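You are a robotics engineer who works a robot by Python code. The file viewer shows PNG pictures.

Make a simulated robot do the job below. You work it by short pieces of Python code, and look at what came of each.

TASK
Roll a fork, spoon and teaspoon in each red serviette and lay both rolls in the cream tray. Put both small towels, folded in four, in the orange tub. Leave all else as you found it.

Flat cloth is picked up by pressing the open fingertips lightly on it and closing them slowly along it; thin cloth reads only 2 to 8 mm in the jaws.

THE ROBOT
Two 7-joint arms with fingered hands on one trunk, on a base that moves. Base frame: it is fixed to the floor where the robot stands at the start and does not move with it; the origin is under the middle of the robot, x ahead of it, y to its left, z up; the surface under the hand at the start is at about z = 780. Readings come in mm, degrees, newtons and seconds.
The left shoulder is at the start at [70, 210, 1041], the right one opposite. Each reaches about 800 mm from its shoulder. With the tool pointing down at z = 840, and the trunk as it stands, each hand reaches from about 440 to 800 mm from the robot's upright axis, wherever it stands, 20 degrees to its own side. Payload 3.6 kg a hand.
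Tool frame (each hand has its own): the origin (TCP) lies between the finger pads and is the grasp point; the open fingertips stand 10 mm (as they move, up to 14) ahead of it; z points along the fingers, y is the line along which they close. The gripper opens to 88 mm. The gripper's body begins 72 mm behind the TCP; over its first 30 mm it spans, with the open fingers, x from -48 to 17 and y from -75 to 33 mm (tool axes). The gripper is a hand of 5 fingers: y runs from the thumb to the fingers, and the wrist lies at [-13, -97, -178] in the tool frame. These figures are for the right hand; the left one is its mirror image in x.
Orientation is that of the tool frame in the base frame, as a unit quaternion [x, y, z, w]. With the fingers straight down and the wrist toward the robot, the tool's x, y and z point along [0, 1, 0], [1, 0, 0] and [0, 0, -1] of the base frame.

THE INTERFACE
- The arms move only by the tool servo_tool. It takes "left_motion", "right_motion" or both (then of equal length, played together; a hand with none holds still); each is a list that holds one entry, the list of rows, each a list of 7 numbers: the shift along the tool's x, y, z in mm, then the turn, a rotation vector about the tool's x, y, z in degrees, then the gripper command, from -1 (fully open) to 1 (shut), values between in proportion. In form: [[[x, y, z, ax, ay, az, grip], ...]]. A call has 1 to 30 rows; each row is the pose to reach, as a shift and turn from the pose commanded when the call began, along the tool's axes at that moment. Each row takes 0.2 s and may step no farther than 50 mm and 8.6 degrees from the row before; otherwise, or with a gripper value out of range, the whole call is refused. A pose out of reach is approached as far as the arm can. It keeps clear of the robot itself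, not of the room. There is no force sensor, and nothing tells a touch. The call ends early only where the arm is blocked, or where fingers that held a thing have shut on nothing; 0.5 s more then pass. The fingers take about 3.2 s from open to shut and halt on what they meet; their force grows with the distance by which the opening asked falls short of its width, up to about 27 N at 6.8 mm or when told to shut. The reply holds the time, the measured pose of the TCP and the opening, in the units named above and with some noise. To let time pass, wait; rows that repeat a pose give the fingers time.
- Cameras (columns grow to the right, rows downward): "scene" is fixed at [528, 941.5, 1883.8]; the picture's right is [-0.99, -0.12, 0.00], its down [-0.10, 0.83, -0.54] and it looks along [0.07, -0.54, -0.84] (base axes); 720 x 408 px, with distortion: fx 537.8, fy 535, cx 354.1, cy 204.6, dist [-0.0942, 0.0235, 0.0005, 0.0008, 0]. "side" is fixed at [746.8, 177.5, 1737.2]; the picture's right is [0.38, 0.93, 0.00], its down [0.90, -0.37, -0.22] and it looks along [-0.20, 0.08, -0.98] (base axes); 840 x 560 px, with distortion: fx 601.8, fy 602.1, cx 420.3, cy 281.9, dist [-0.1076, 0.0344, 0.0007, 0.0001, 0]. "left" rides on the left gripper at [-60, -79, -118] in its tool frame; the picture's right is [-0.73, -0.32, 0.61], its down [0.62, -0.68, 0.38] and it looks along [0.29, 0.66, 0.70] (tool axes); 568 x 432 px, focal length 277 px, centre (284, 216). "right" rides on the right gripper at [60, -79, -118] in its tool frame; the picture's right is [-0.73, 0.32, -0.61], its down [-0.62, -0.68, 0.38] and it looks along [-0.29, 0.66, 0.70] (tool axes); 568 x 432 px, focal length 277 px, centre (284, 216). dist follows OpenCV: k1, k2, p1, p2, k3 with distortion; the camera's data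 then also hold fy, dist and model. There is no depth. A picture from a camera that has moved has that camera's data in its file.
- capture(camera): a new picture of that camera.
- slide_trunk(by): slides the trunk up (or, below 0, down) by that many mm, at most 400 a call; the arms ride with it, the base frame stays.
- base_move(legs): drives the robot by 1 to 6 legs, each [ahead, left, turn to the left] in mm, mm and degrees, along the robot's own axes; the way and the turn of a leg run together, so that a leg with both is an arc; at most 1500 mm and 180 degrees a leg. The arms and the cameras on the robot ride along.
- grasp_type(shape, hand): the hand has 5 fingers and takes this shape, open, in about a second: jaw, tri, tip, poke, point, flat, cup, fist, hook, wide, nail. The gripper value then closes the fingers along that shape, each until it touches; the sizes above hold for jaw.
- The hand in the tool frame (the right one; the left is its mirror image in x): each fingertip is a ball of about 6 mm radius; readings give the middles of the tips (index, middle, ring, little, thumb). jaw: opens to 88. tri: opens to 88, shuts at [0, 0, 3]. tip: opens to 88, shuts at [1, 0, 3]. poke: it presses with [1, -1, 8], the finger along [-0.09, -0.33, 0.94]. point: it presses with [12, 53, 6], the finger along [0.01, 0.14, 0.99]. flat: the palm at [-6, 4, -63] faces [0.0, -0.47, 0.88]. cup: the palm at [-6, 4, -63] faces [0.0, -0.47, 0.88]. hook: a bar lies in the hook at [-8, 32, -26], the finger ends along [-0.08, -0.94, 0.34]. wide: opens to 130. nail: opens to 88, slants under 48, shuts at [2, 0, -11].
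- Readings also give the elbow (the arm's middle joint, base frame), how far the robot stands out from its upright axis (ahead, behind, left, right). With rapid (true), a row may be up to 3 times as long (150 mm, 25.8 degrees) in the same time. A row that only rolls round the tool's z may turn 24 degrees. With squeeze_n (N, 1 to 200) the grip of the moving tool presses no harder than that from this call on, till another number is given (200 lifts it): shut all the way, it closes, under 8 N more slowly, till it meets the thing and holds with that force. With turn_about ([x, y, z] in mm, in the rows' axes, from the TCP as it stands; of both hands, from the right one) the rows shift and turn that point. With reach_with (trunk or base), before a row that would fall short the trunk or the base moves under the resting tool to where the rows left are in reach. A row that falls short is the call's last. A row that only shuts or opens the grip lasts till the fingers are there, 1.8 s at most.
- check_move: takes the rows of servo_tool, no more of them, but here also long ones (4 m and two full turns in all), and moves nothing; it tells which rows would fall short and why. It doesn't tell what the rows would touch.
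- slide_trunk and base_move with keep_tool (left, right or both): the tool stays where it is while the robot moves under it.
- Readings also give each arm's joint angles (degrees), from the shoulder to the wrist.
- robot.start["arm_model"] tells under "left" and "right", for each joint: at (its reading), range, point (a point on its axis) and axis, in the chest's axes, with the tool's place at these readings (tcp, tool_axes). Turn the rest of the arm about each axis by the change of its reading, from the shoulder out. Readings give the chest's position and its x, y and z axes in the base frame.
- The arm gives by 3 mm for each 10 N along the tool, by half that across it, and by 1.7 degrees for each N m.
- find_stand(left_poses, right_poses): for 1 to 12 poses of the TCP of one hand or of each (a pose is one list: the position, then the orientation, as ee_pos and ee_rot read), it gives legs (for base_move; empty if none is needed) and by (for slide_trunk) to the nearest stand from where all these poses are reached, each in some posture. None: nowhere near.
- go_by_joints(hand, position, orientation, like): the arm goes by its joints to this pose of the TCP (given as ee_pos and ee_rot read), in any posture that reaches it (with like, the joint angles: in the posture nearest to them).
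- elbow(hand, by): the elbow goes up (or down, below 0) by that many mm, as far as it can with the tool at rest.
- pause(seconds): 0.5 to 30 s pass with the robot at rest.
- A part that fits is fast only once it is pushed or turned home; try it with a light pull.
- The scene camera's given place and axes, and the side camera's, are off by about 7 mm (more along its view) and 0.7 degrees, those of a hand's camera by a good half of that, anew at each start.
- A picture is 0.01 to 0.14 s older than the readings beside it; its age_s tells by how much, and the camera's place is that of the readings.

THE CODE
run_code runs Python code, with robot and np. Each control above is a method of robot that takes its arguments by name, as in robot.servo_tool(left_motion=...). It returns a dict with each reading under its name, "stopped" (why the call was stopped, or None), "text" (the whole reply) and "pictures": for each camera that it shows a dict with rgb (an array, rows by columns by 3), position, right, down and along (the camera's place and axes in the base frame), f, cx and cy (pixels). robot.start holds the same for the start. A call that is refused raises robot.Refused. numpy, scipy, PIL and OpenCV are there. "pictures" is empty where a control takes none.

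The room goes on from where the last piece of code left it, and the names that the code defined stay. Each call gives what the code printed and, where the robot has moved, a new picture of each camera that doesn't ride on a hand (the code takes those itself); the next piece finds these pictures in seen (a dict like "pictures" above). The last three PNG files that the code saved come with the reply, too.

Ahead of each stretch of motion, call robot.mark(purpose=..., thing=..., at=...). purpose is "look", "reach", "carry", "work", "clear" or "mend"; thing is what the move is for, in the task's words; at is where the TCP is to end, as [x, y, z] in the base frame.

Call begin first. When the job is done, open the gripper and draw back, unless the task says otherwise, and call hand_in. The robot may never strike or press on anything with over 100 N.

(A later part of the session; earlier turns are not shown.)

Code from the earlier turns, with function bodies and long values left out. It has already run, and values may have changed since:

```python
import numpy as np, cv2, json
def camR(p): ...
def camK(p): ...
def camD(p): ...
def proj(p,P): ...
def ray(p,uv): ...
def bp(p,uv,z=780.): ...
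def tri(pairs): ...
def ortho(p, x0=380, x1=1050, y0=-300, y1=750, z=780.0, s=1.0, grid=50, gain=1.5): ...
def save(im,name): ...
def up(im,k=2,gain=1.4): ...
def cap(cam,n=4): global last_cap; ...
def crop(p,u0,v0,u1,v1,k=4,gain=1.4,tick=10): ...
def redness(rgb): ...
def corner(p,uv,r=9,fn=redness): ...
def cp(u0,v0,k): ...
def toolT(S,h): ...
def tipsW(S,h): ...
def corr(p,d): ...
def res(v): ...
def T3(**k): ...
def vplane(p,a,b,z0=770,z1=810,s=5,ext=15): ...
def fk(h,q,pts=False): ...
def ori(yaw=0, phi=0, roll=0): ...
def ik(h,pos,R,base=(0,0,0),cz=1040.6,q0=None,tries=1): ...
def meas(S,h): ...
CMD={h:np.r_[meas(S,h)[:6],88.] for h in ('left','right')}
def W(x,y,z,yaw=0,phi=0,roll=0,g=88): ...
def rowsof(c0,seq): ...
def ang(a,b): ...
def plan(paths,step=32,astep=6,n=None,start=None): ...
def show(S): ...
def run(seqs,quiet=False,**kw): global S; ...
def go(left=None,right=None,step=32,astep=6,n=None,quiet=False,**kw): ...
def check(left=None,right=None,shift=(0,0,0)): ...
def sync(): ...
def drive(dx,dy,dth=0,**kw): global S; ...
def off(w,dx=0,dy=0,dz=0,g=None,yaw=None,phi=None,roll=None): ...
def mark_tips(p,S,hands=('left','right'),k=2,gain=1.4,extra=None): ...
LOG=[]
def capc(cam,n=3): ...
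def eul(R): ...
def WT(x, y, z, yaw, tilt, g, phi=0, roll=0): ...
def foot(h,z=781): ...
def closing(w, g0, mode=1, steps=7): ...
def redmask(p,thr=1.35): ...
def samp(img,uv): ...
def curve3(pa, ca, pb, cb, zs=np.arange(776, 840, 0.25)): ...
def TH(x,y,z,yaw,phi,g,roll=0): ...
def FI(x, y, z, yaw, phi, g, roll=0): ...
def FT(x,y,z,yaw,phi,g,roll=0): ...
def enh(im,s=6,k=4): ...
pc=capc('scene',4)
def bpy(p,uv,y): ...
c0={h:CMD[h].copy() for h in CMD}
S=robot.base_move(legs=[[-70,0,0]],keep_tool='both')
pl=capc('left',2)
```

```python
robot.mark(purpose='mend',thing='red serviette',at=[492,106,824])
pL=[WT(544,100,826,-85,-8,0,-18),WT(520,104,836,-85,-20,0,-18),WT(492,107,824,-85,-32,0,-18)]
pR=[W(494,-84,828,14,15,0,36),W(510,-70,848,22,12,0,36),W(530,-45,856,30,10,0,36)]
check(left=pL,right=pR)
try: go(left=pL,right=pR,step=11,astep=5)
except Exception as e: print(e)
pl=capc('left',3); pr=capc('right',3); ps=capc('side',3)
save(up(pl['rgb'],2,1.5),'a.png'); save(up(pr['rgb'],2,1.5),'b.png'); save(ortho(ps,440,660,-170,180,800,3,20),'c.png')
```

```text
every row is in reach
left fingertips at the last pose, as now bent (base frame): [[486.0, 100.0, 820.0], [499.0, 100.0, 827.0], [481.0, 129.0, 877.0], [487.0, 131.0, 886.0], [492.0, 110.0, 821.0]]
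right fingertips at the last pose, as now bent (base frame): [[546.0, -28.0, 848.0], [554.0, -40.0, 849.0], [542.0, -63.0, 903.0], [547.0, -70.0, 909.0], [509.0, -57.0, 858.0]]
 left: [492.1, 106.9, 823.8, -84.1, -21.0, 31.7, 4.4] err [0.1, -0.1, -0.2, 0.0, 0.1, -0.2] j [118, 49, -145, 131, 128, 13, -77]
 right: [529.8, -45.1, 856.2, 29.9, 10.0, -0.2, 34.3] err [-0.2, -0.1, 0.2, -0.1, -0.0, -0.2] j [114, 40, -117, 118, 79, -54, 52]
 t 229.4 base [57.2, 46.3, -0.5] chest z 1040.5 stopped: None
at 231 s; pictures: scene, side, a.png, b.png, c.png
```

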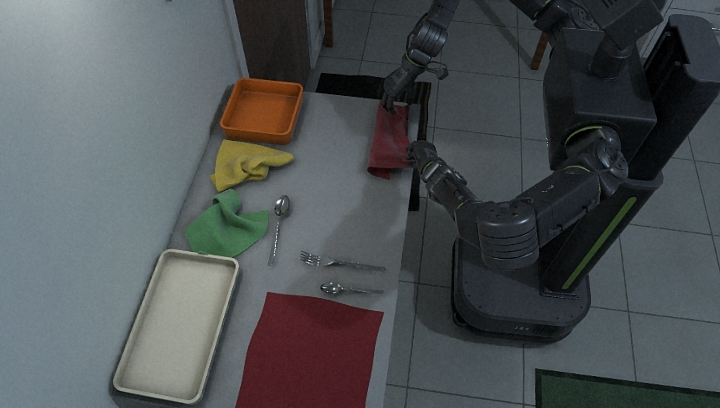

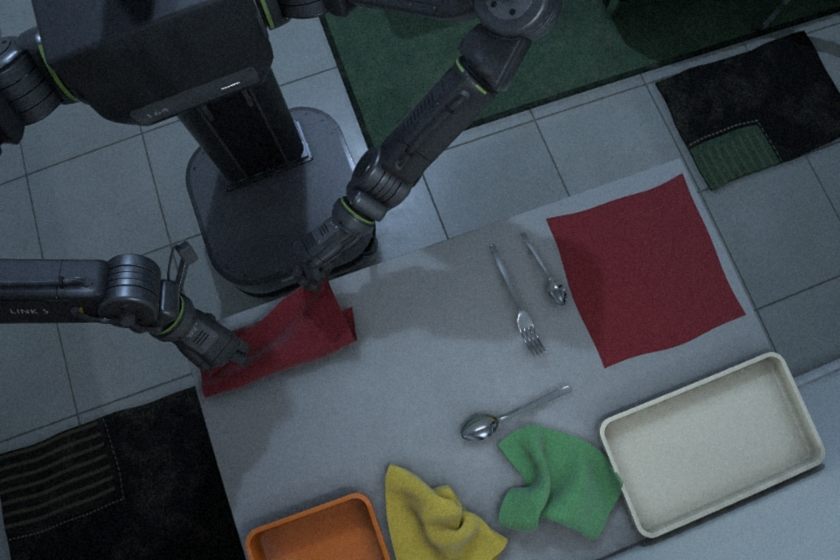

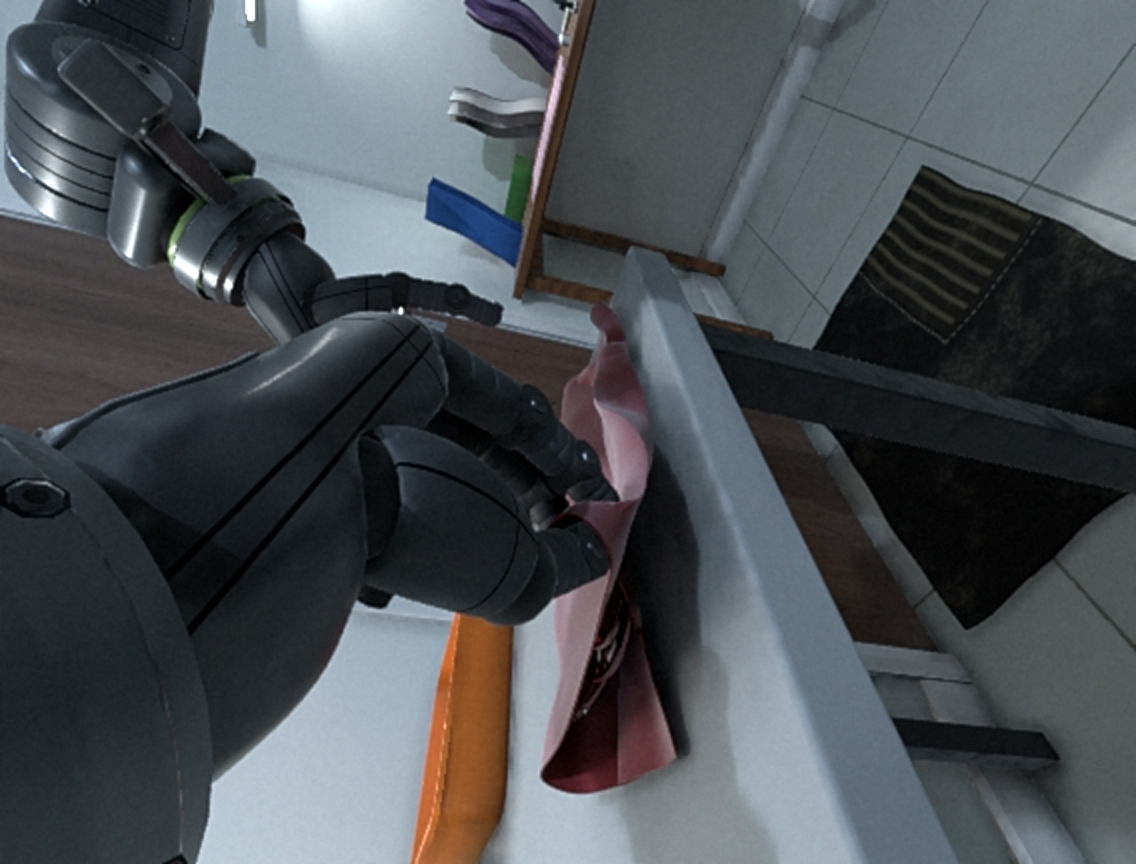

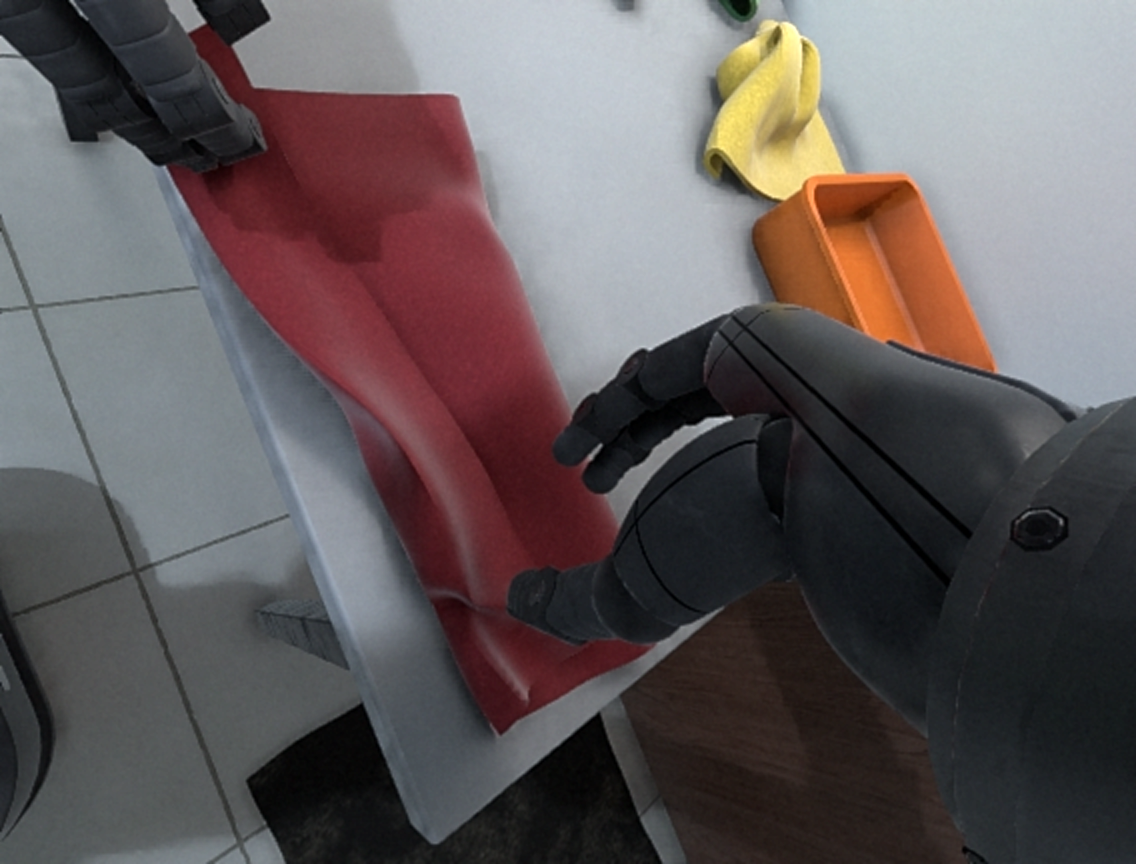

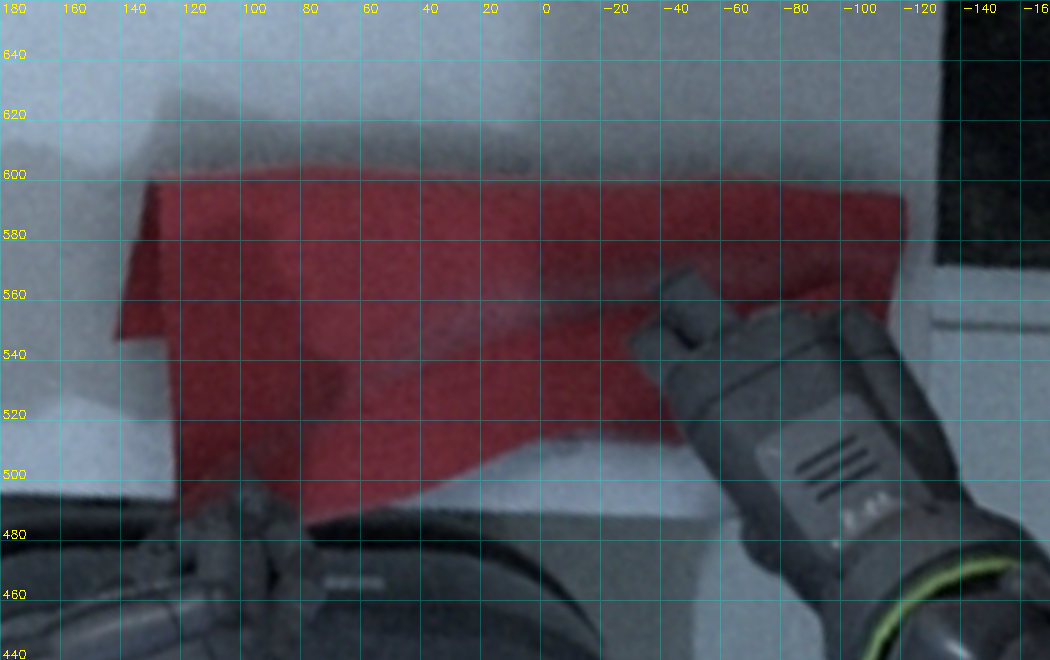

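```python
pl=capc('left',6); pc=capc('scene',6); ps=capc('side',6)
def gam(im,g=0.6): return (255*(im/255.)**g).astype(np.uint8)
save(gam(crop(pl,255,235,365,410,6,1.3)),'a.png'); save(gam(crop(pc,355,135,425,190,14,1.5)),'b.png')
save(enh(ortho(ps,460,630,-150,160,800,4,20),12,3),'c.png')
```

```text
at 232 s; pictures: a.png, b.png, c.png
```

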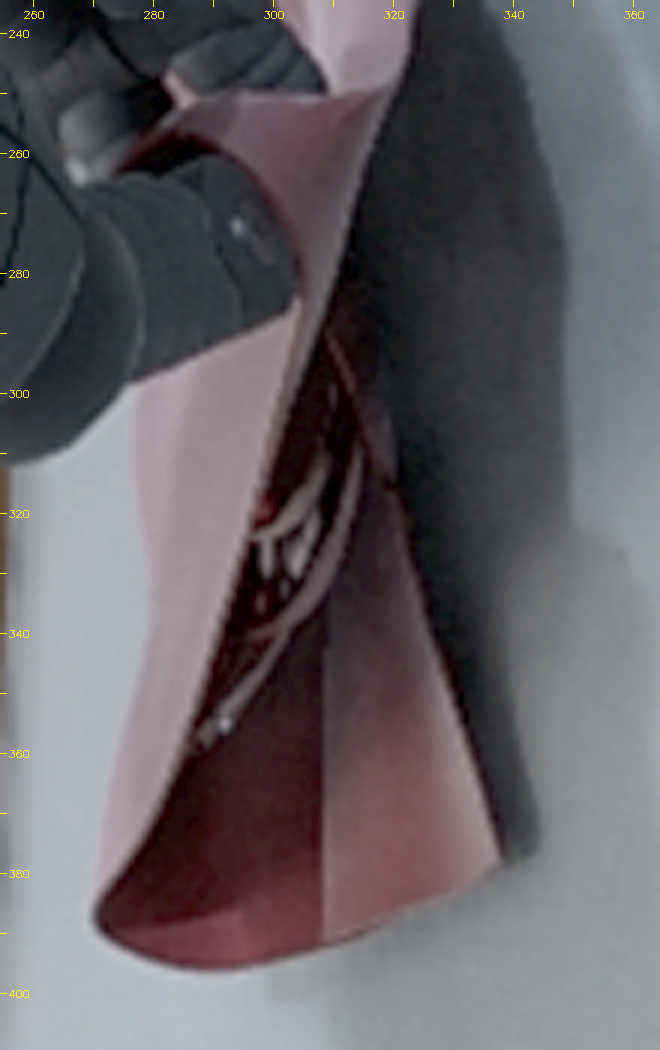

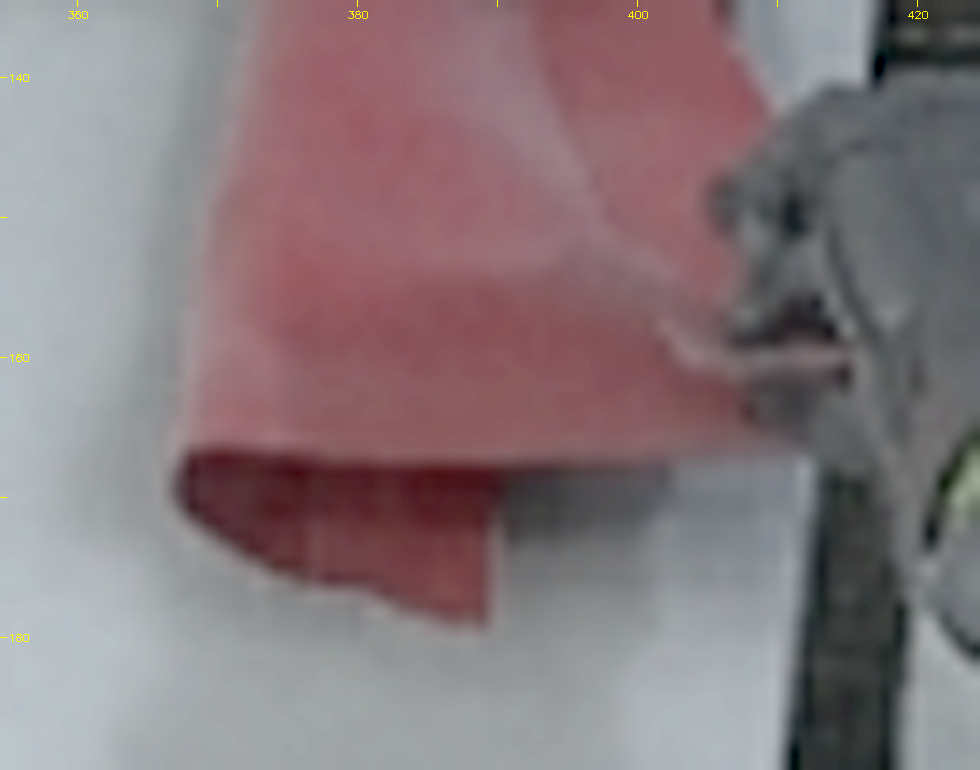

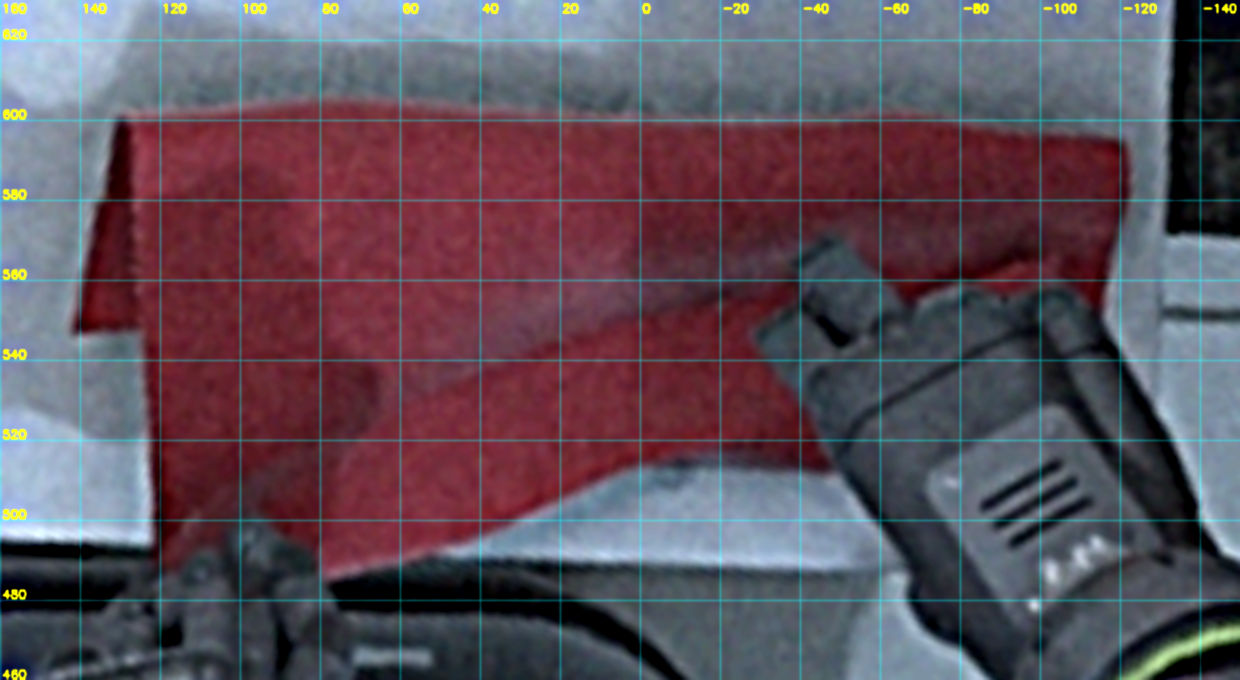

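```python
robot.mark(purpose='mend',thing='red serviette',at=[545,104,850])
pL=[WT(510,106,843,-85,-18,0,-18),WT(545,104,850,-85,0,0,-18)]
pR=[W(545,-48,860,28,6,0,36),W(560,-52,862,26,2,0,36)]
try: go(left=pL,right=pR,step=12,astep=5)
except Exception as e: print(e)
pl=capc('left',3); pr=capc('right',3); ps=capc('side',3)
save(up(pl['rgb'],2,1.5),'a.png'); save(up(pr['rgb'],2,1.5),'b.png'); save(enh(ortho(ps,460,630,-150,160,810,4,20),12,3),'c.png')
```

```text
left: [545.0, 103.6, 850.3, -84.9, -18.1, 0.1, 4.4] err [0.0, -0.4, 0.3, 0.1, -0.1, 0.1] j [100, 48, -112, 104, 142, -33, -62]
 right: [560.0, -52.1, 862.4, 26.0, 1.9, 0.0, 34.3] err [0.0, -0.1, 0.4, -0.0, -0.1, 0.0] j [114, 42, -118, 118, 70, -50, 59]
 t 233.6 base [57.2, 46.3, -0.5] chest z 1040.3 stopped: None
at 234 s; pictures: scene, side, a.png, b.png, c.png
```

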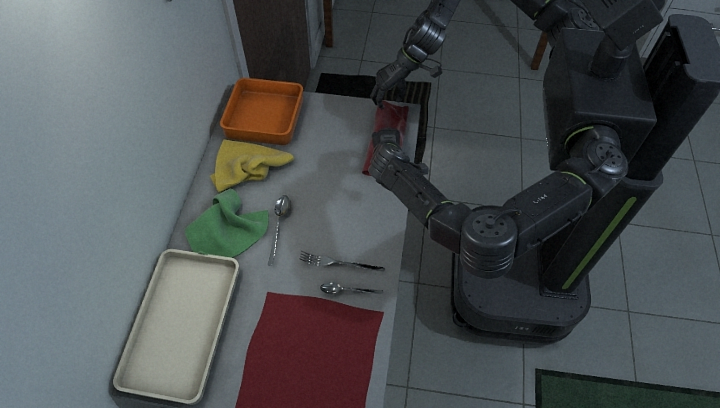

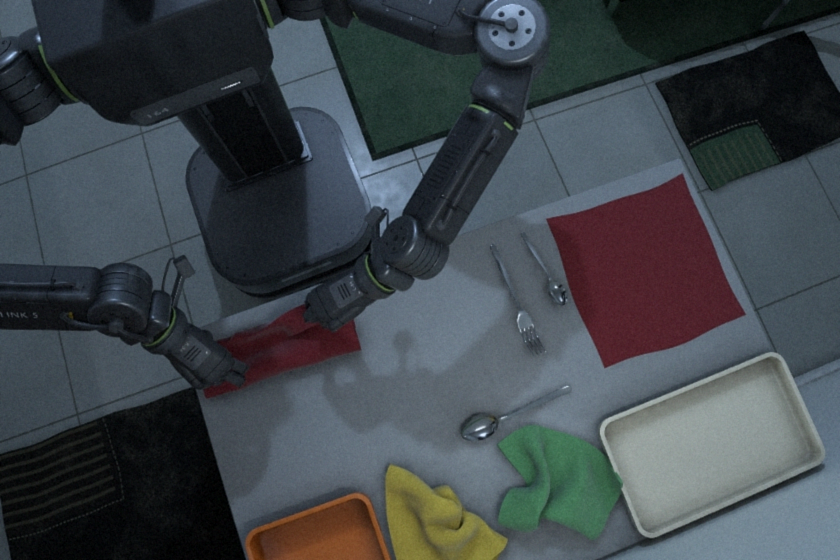

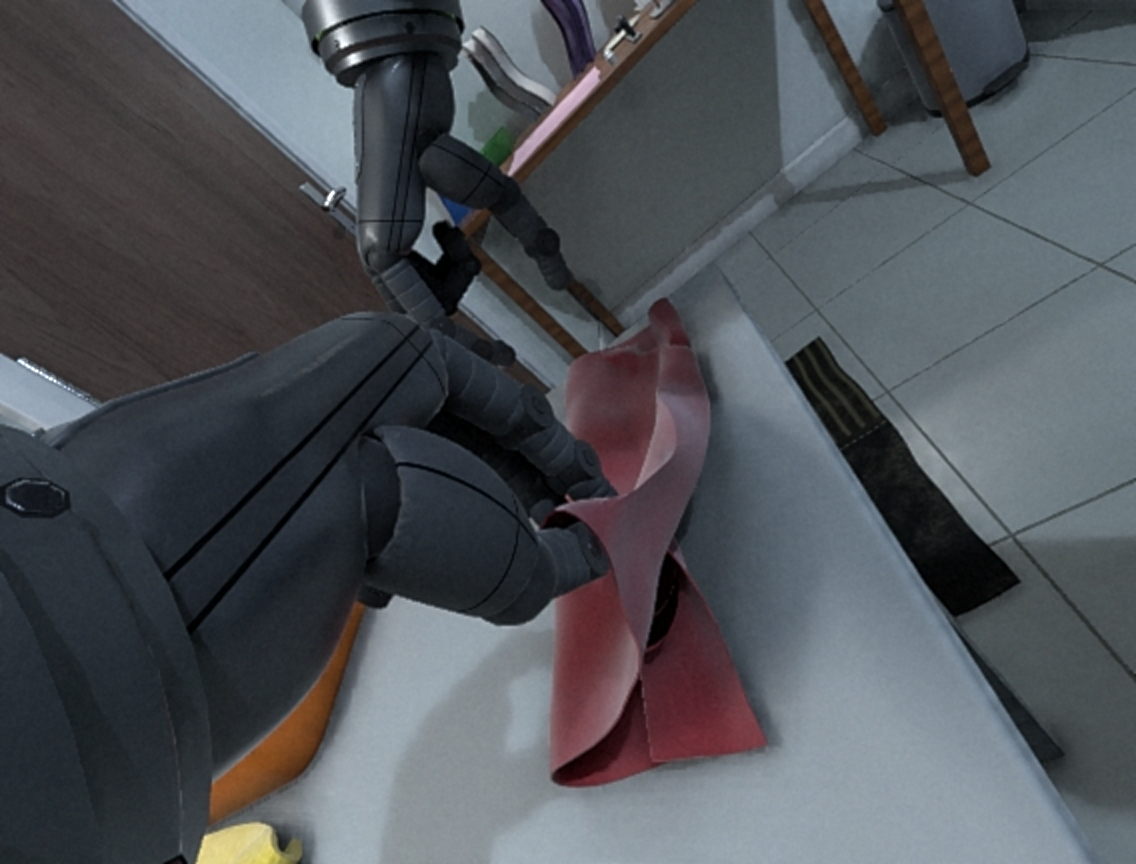

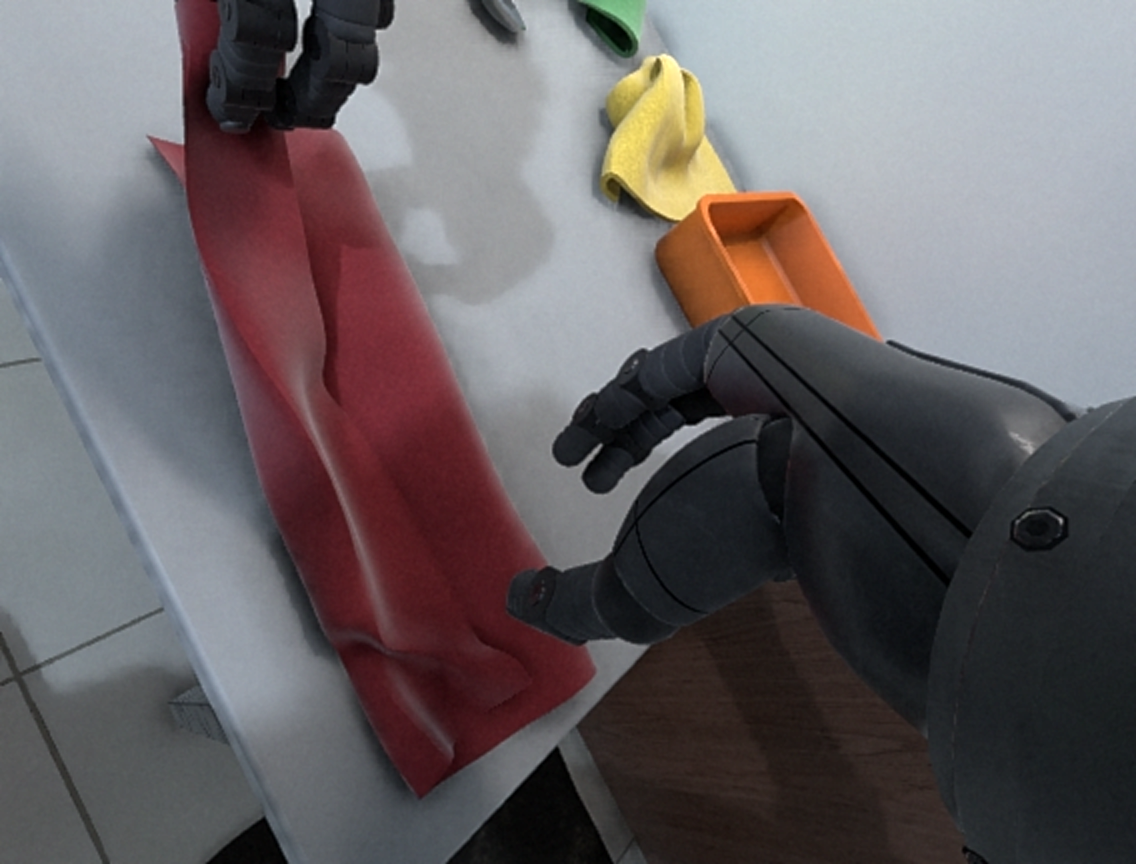

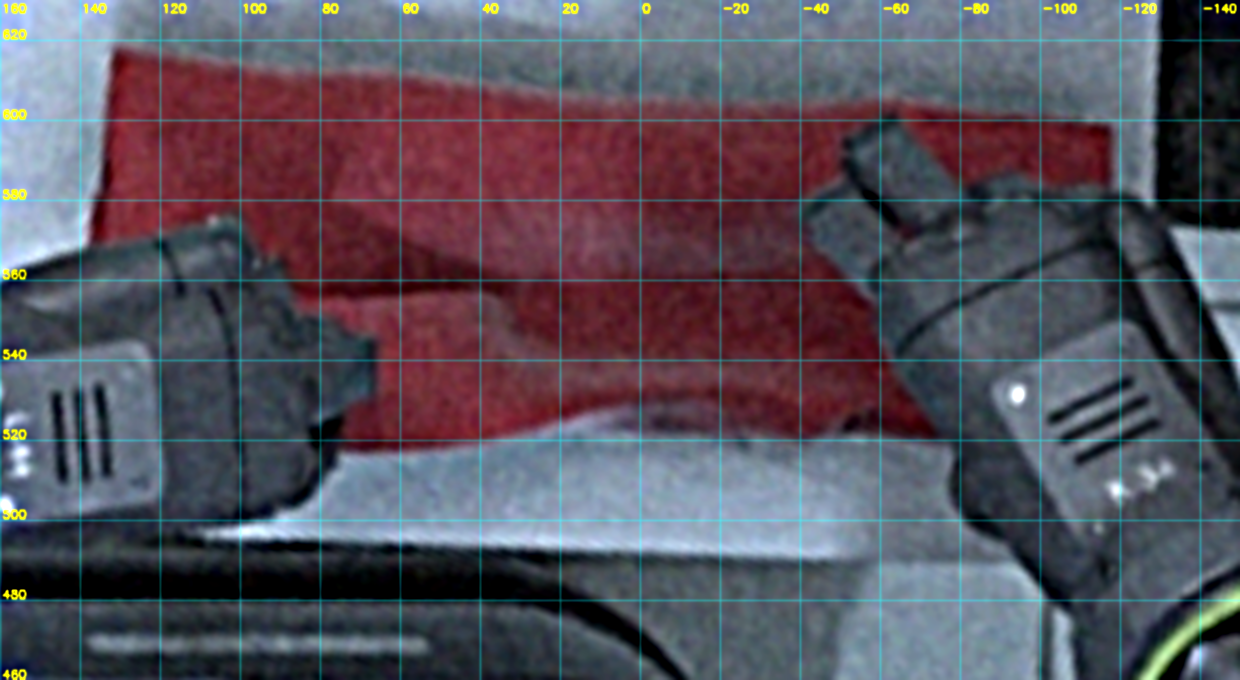

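```python
try: go(left=[WT(556,102,893,-85,4,0,-18)],step=12,astep=5)
except Exception as e: print(e)
pl=capc('left',3); pr=capc('right',3); ps=capc('side',3); pc=capc('scene',3)
save(up(pl['rgb'],2,1.5),'a.png'); save(gam(up(pr['rgb'],2,1.3),0.75),'b.png'); save(enh(ortho(ps,460,630,-150,160,810,4,20),12,3),'c.png')
```

```text
left: [556.6, 102.2, 893.5, -84.8, -17.7, -3.9, 4.4] err [0.6, 0.2, 0.5, 0.2, -0.0, 0.0] j [101, 47, -106, 99, 142, -42, -56]
 right: [560.2, -52.0, 862.2, 26.0, 1.7, -0.0, 34.3] err [0.2, 0.0, 0.2, -0.0, -0.3, -0.0] j [114, 42, -118, 118, 69, -50, 59]
 t 235.1 base [57.2, 46.3, -0.5] chest z 1040.5 stopped: None
at 237 s; pictures: scene, side, a.png, b.png, c.png
```

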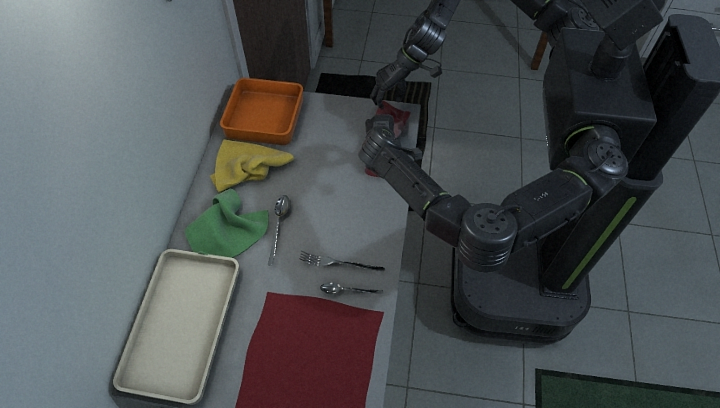

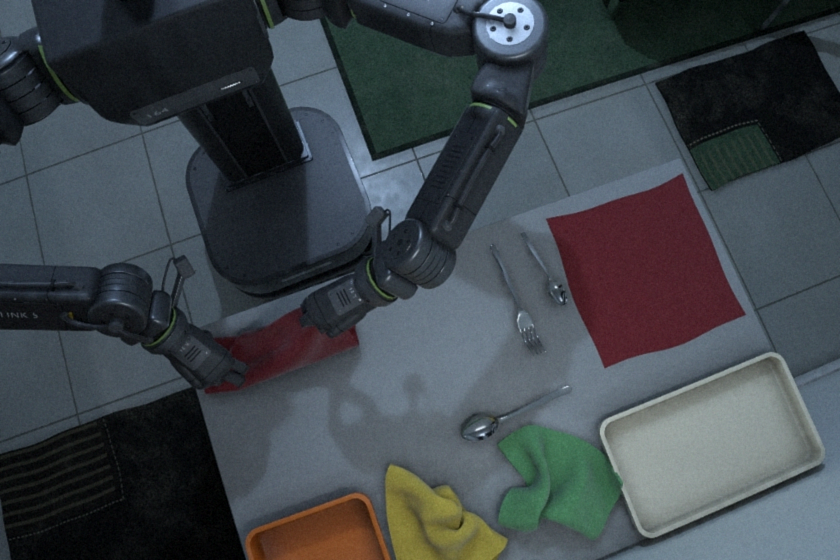

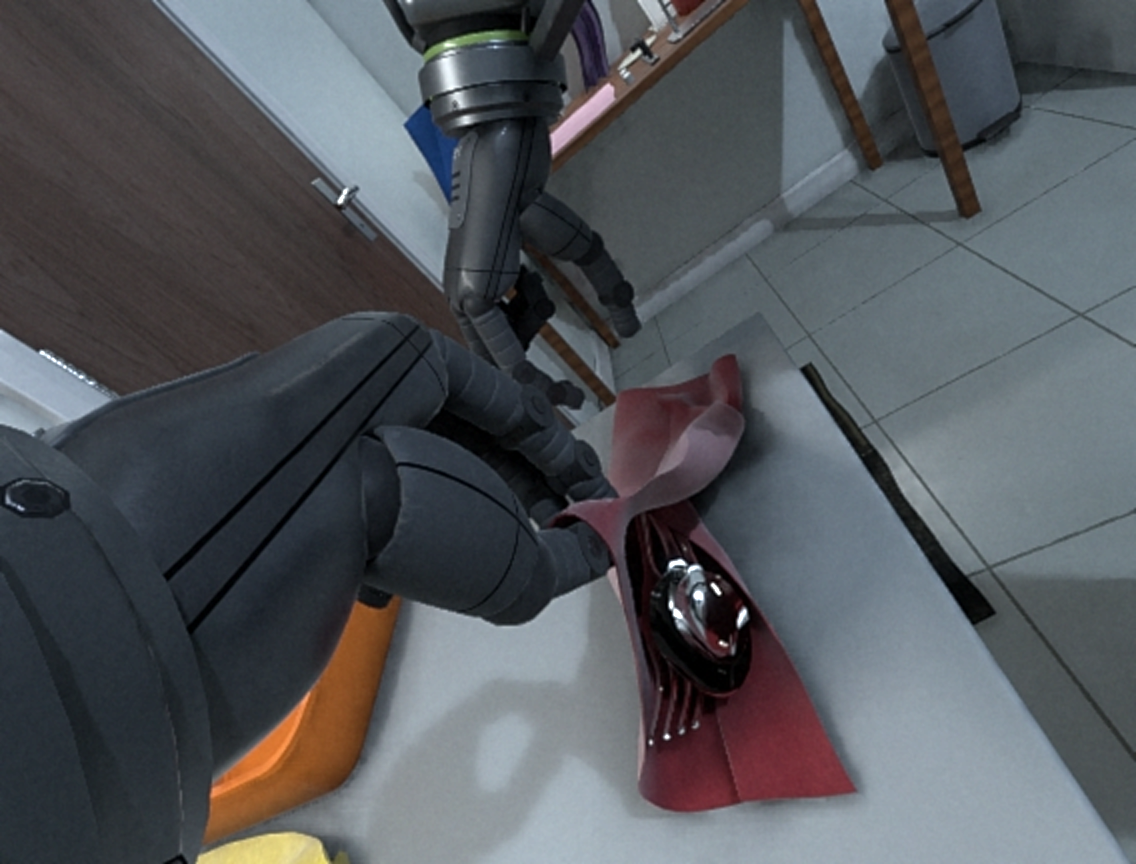

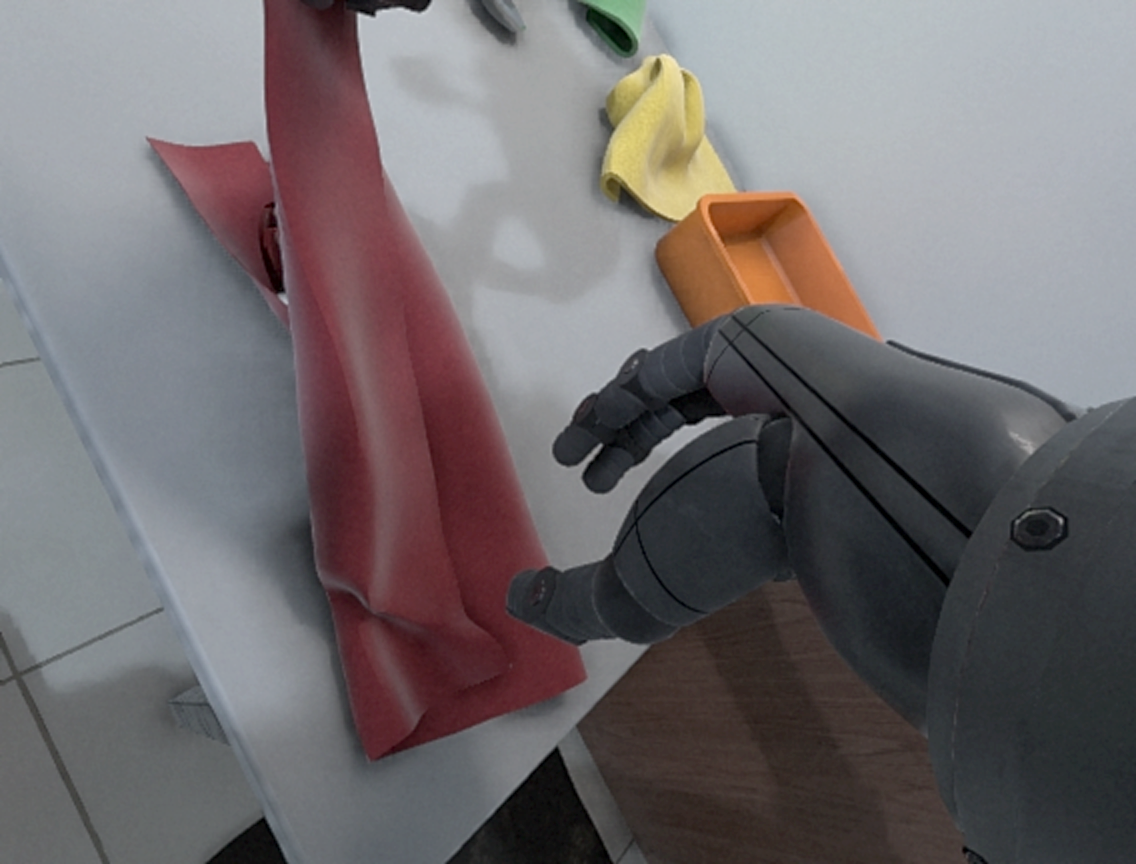

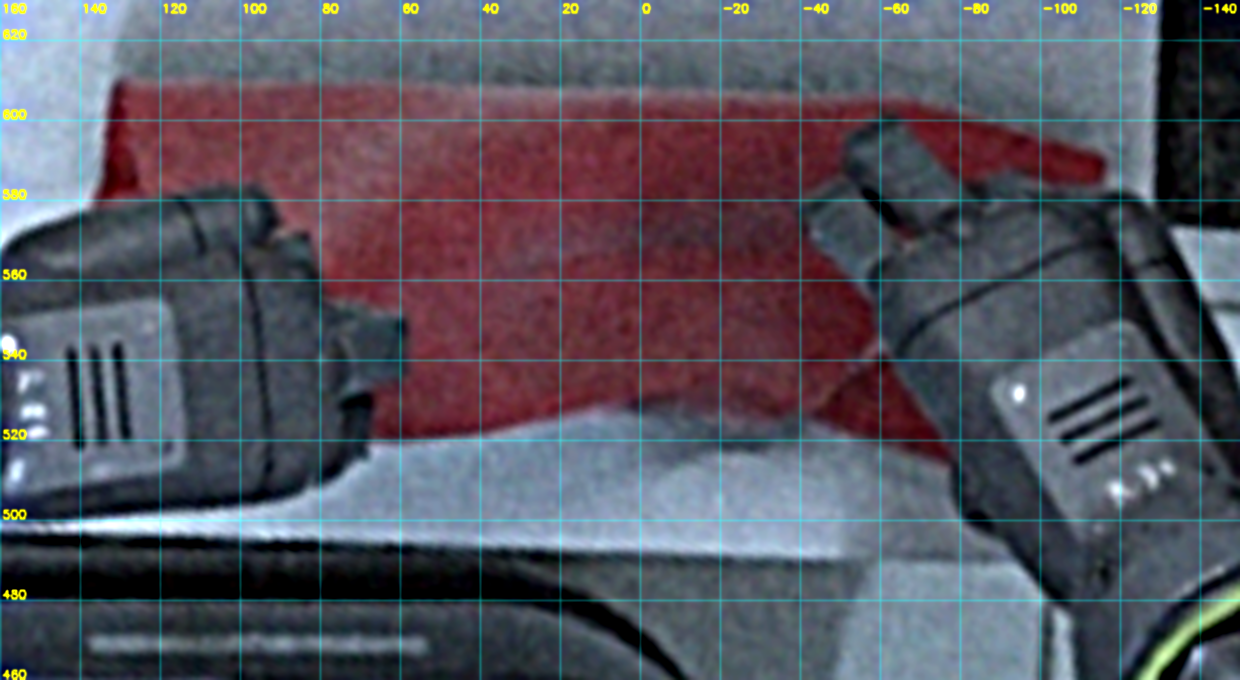

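```python
for uv in ((375,610),(425,710),(372,758),(510,672),(470,620)): print(uv,[np.round(bp(pr,np.array(uv)/2,z)[0]).tolist() for z in (782,792,802)])
pR=[W(548,-95,858,55,-10,0,30),TH(535,-148,803,85,-25,26)]
check(right=pR)
robot.mark(purpose='mend',thing='red serviette',at=[537,-130,812])
go(right=pR,step=20,astep=7)
pr=capc('right',4); ps=capc('side',3); pl=capc('left',3)
save(gam(mark_tips(pr,S,('right',),2,1.3),0.75),'a.png'); save(gam(crop(pr,200,200,340,380,6,1.3),0.7),'b.png'); save(enh(ortho(ps,460,630,-150,160,795,4,20),12,3),'c.png')
```

```text
(375, 610) [[530.0, -52.0, 782.0], [527.0, -51.0, 792.0], [523.0, -50.0, 802.0]]
(425, 710) [[528.0, -90.0, 782.0], [525.0, -87.0, 792.0], [522.0, -85.0, 802.0]]
(372, 758) [[507.0, -91.0, 782.0], [505.0, -88.0, 792.0], [502.0, -85.0, 802.0]]
(510, 672) [[563.0, -101.0, 782.0], [558.0, -97.0, 792.0], [553.0, -94.0, 802.0]]
(470, 620) [[559.0, -75.0, 782.0], [554.0, -73.0, 792.0], [549.0, -71.0, 802.0]]
every row is in reach
right fingertips at the last pose, as now bent (base frame): [[532.0, -108.0, 820.0], [545.0, -110.0, 821.0], [555.0, -159.0, 853.0], [564.0, -163.0, 858.0], [535.0, -152.0, 801.0]]
 left: [556.5, 101.6, 893.3, -84.8, -17.7, -3.9, 4.4] err [0.5, -0.4, 0.3, 0.2, -0.0, 0.0] j [101, 47, -106, 100, 142, -42, -56]
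 right: [536.8, -132.1, 813.4, 85.2, -25.3, 0.1, 25.3] err [0.4, -0.5, -0.0, 0.2, -0.3, 0.1] j [79, 64, -94, 98, 148, -49, -84]
 t 241.5 base [57.2, 46.3, -0.5] chest z 1040.5 stopped: None
at 242 s; pictures: scene, side, a.png, b.png, c.png
```

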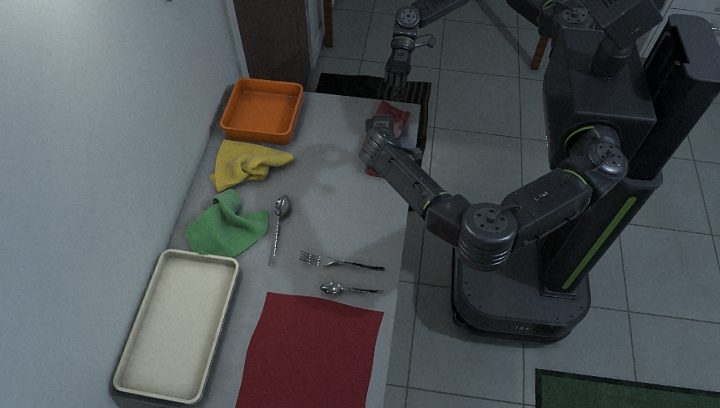

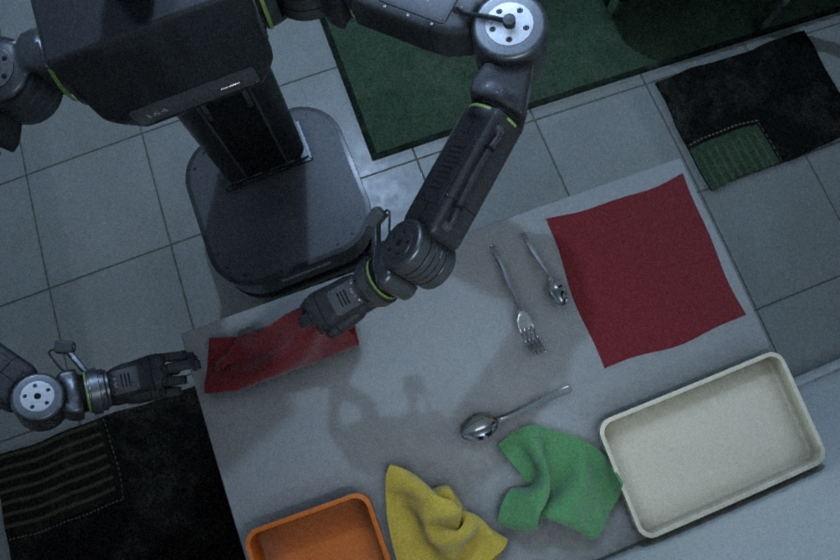

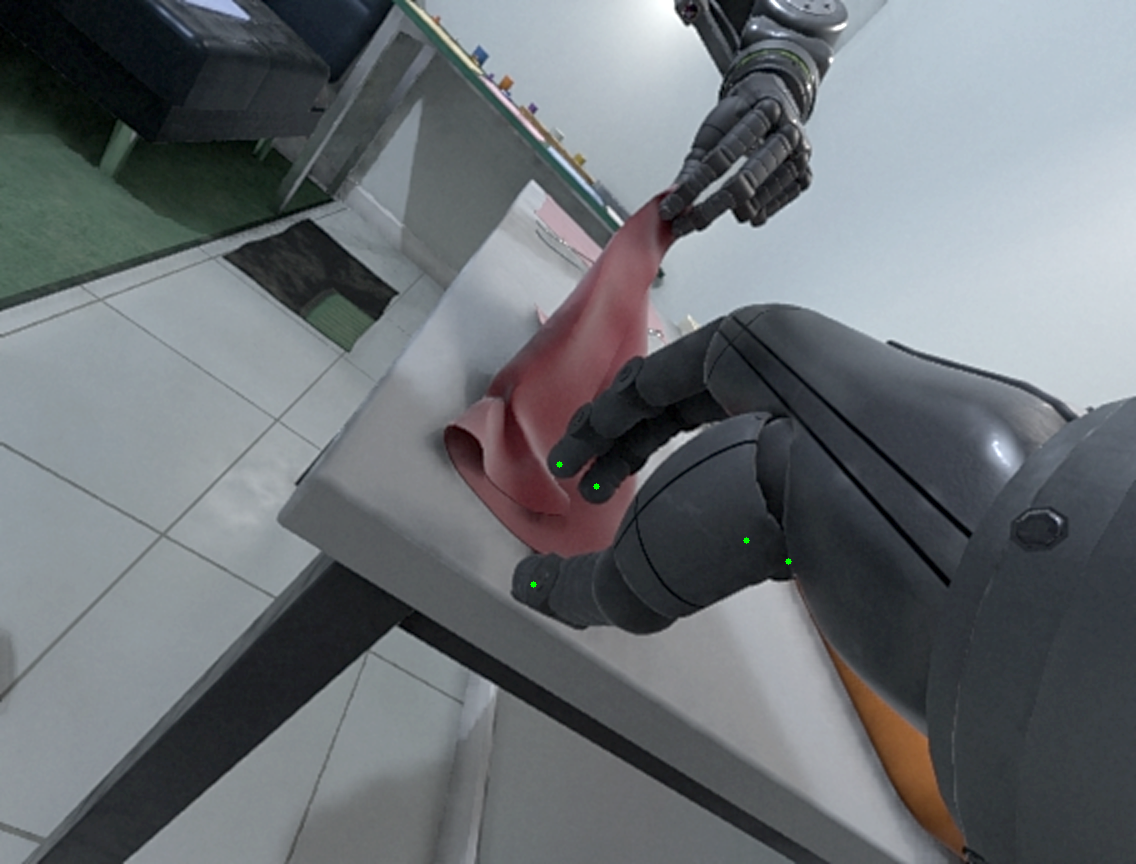

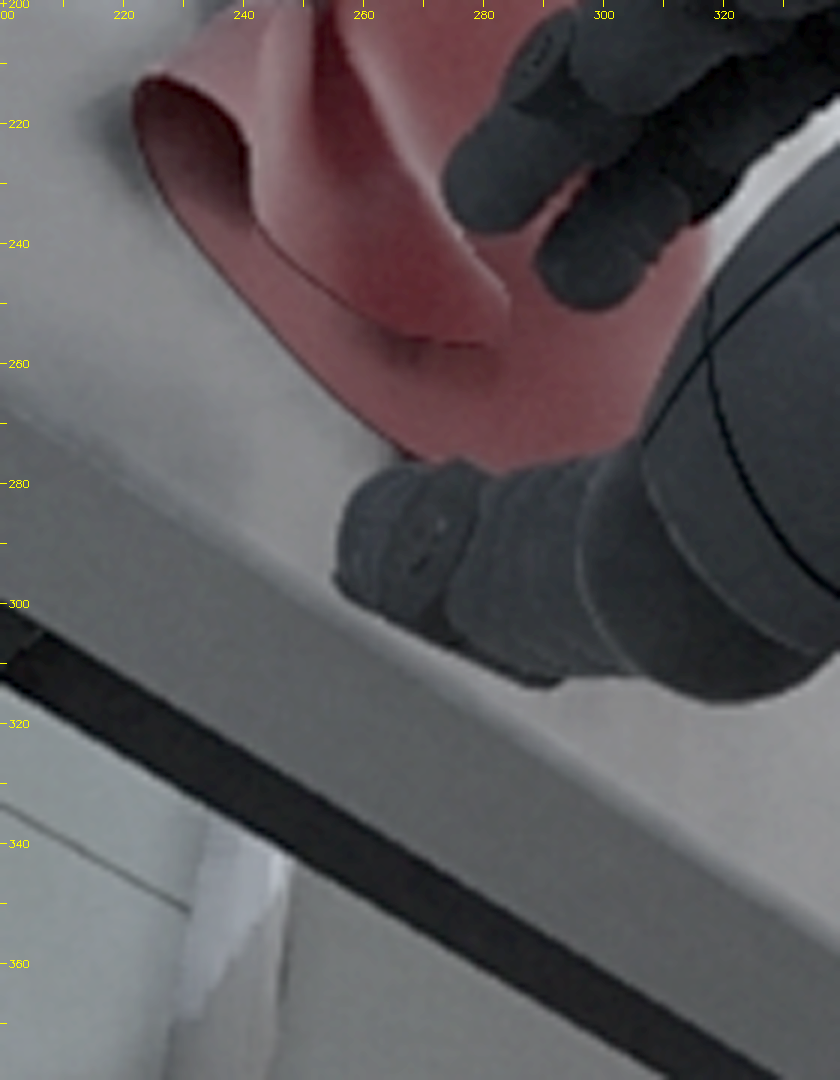

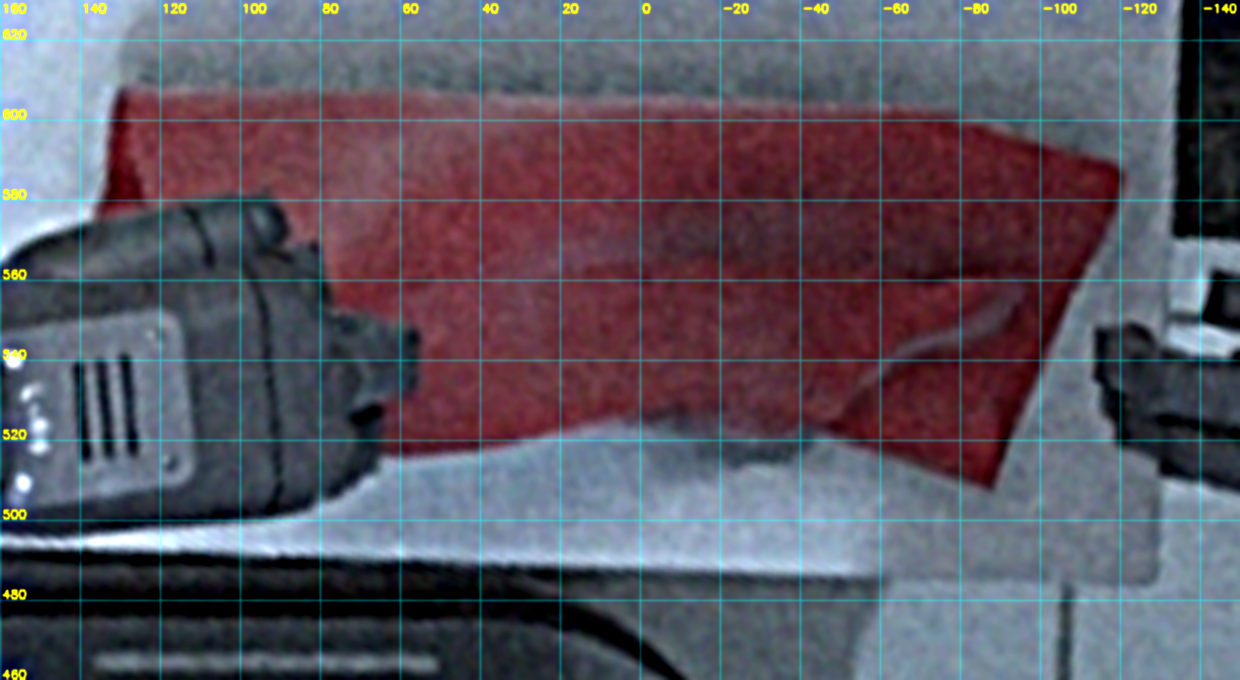

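```python
pr0=[q for q in LOG if q['cam']=='right'][-2]
print(pr0['t'],pr['t'])
print('apex',tri([(pr,(222,216)),(pr0,(186,379)),(ps,proj(ps,[[507.5,-87.5,795]])[0])]))
print('loop end',tri([(pr,(241,228)),(pr0,(212.5,355))]))
print('corner',tri([(pr,(284,257)),(pr0,(255,336))]))
print('ridge',tri([(pr,(251,201)),(pr0,(187,305))]))
for uv in ((226,213),(238,218),(242,236),(229,236),(232,225),(262,254),(284,257),(268,275)): print(uv,[np.round(bpy(pr,np.array(uv),y),1).tolist() for y in (-88,-97)])
```

```text
235.1 241.5
apex (array([505.09968481, -89.22920963, 787.85211713]), [np.float64(1.0735154891307896), np.float64(0.469690013507221), np.float64(0.6508463867618196)])
loop end (array([523.05271457, -87.70103863, 789.11555309]), [np.float64(2.7599508937903665), np.float64(2.759950893790565)])
corner (array([556.38687063, -96.45151151, 795.12760439]), [np.float64(0.014707449409748654), np.float64(0.014707449409764517)])
ridge (array([523.77308615, -50.04184673, 793.50811884]), [np.float64(1.9517404366187767), np.float64(1.9517404366187239)])
(226, 213) [[504.8, -88.0, 791.1], [502.7, -97.0, 796.1]]
(238, 218) [[513.4, -88.0, 793.6], [510.9, -97.0, 798.5]]
(242, 236) [[525.2, -88.0, 783.6], [522.0, -97.0, 789.1]]
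(229, 236) [[518.3, -88.0, 777.2], [515.4, -97.0, 783.0]]
(232, 225) [[514.0, -88.0, 786.1], [511.4, -97.0, 791.5]]
(262, 254) [[546.9, -88.0, 781.1], [542.5, -97.0, 786.7]]
(284, 257) [[561.2, -88.0, 790.3], [556.1, -97.0, 795.4]]
(268, 275) [[564.5, -88.0, 768.4], [559.2, -97.0, 774.7]]
at 242 s; pictures: none, as the robot has not moved
```

```python
robot.mark(purpose='mend',thing='red serviette',at=[551,-70,805])
go(right=[TH(555,-122,798,88,-25,24),TH(557,-107,790.3,90,-25,24),TH(555,-94,791.3,90,-25,24),TH(550,-83,795,90,-25,24)],step=7)
pr=capc('right',3)
print(np.round(tipsW(S,'right')[[0,1,4]],1))
save(gam(crop(pr,170,160,350,360,5,1.3),0.75),'a.png')
```

```text
left: [556.4, 102.0, 893.4, -84.9, -17.8, -4.0, 4.4] err [0.4, 0.0, 0.4, 0.0, -0.2, -0.1] j [101, 47, -106, 100, 142, -42, -56]
 right: [550.3, -68.2, 805.2, 89.8, -25.2, 0.0, 23.5] err [0.3, -0.7, 0.2, -0.2, -0.2, 0.0] j [75, 53, -90, 94, 143, -48, -80]
 t 244.3 base [57.2, 46.3, -0.5] chest z 1041.0 stopped: None
[[542.8 -50.9 808.8]
 [557.  -50.2 810.7]
 [549.9 -84.3 794.9]]
at 244 s; pictures: scene, side, a.png
```

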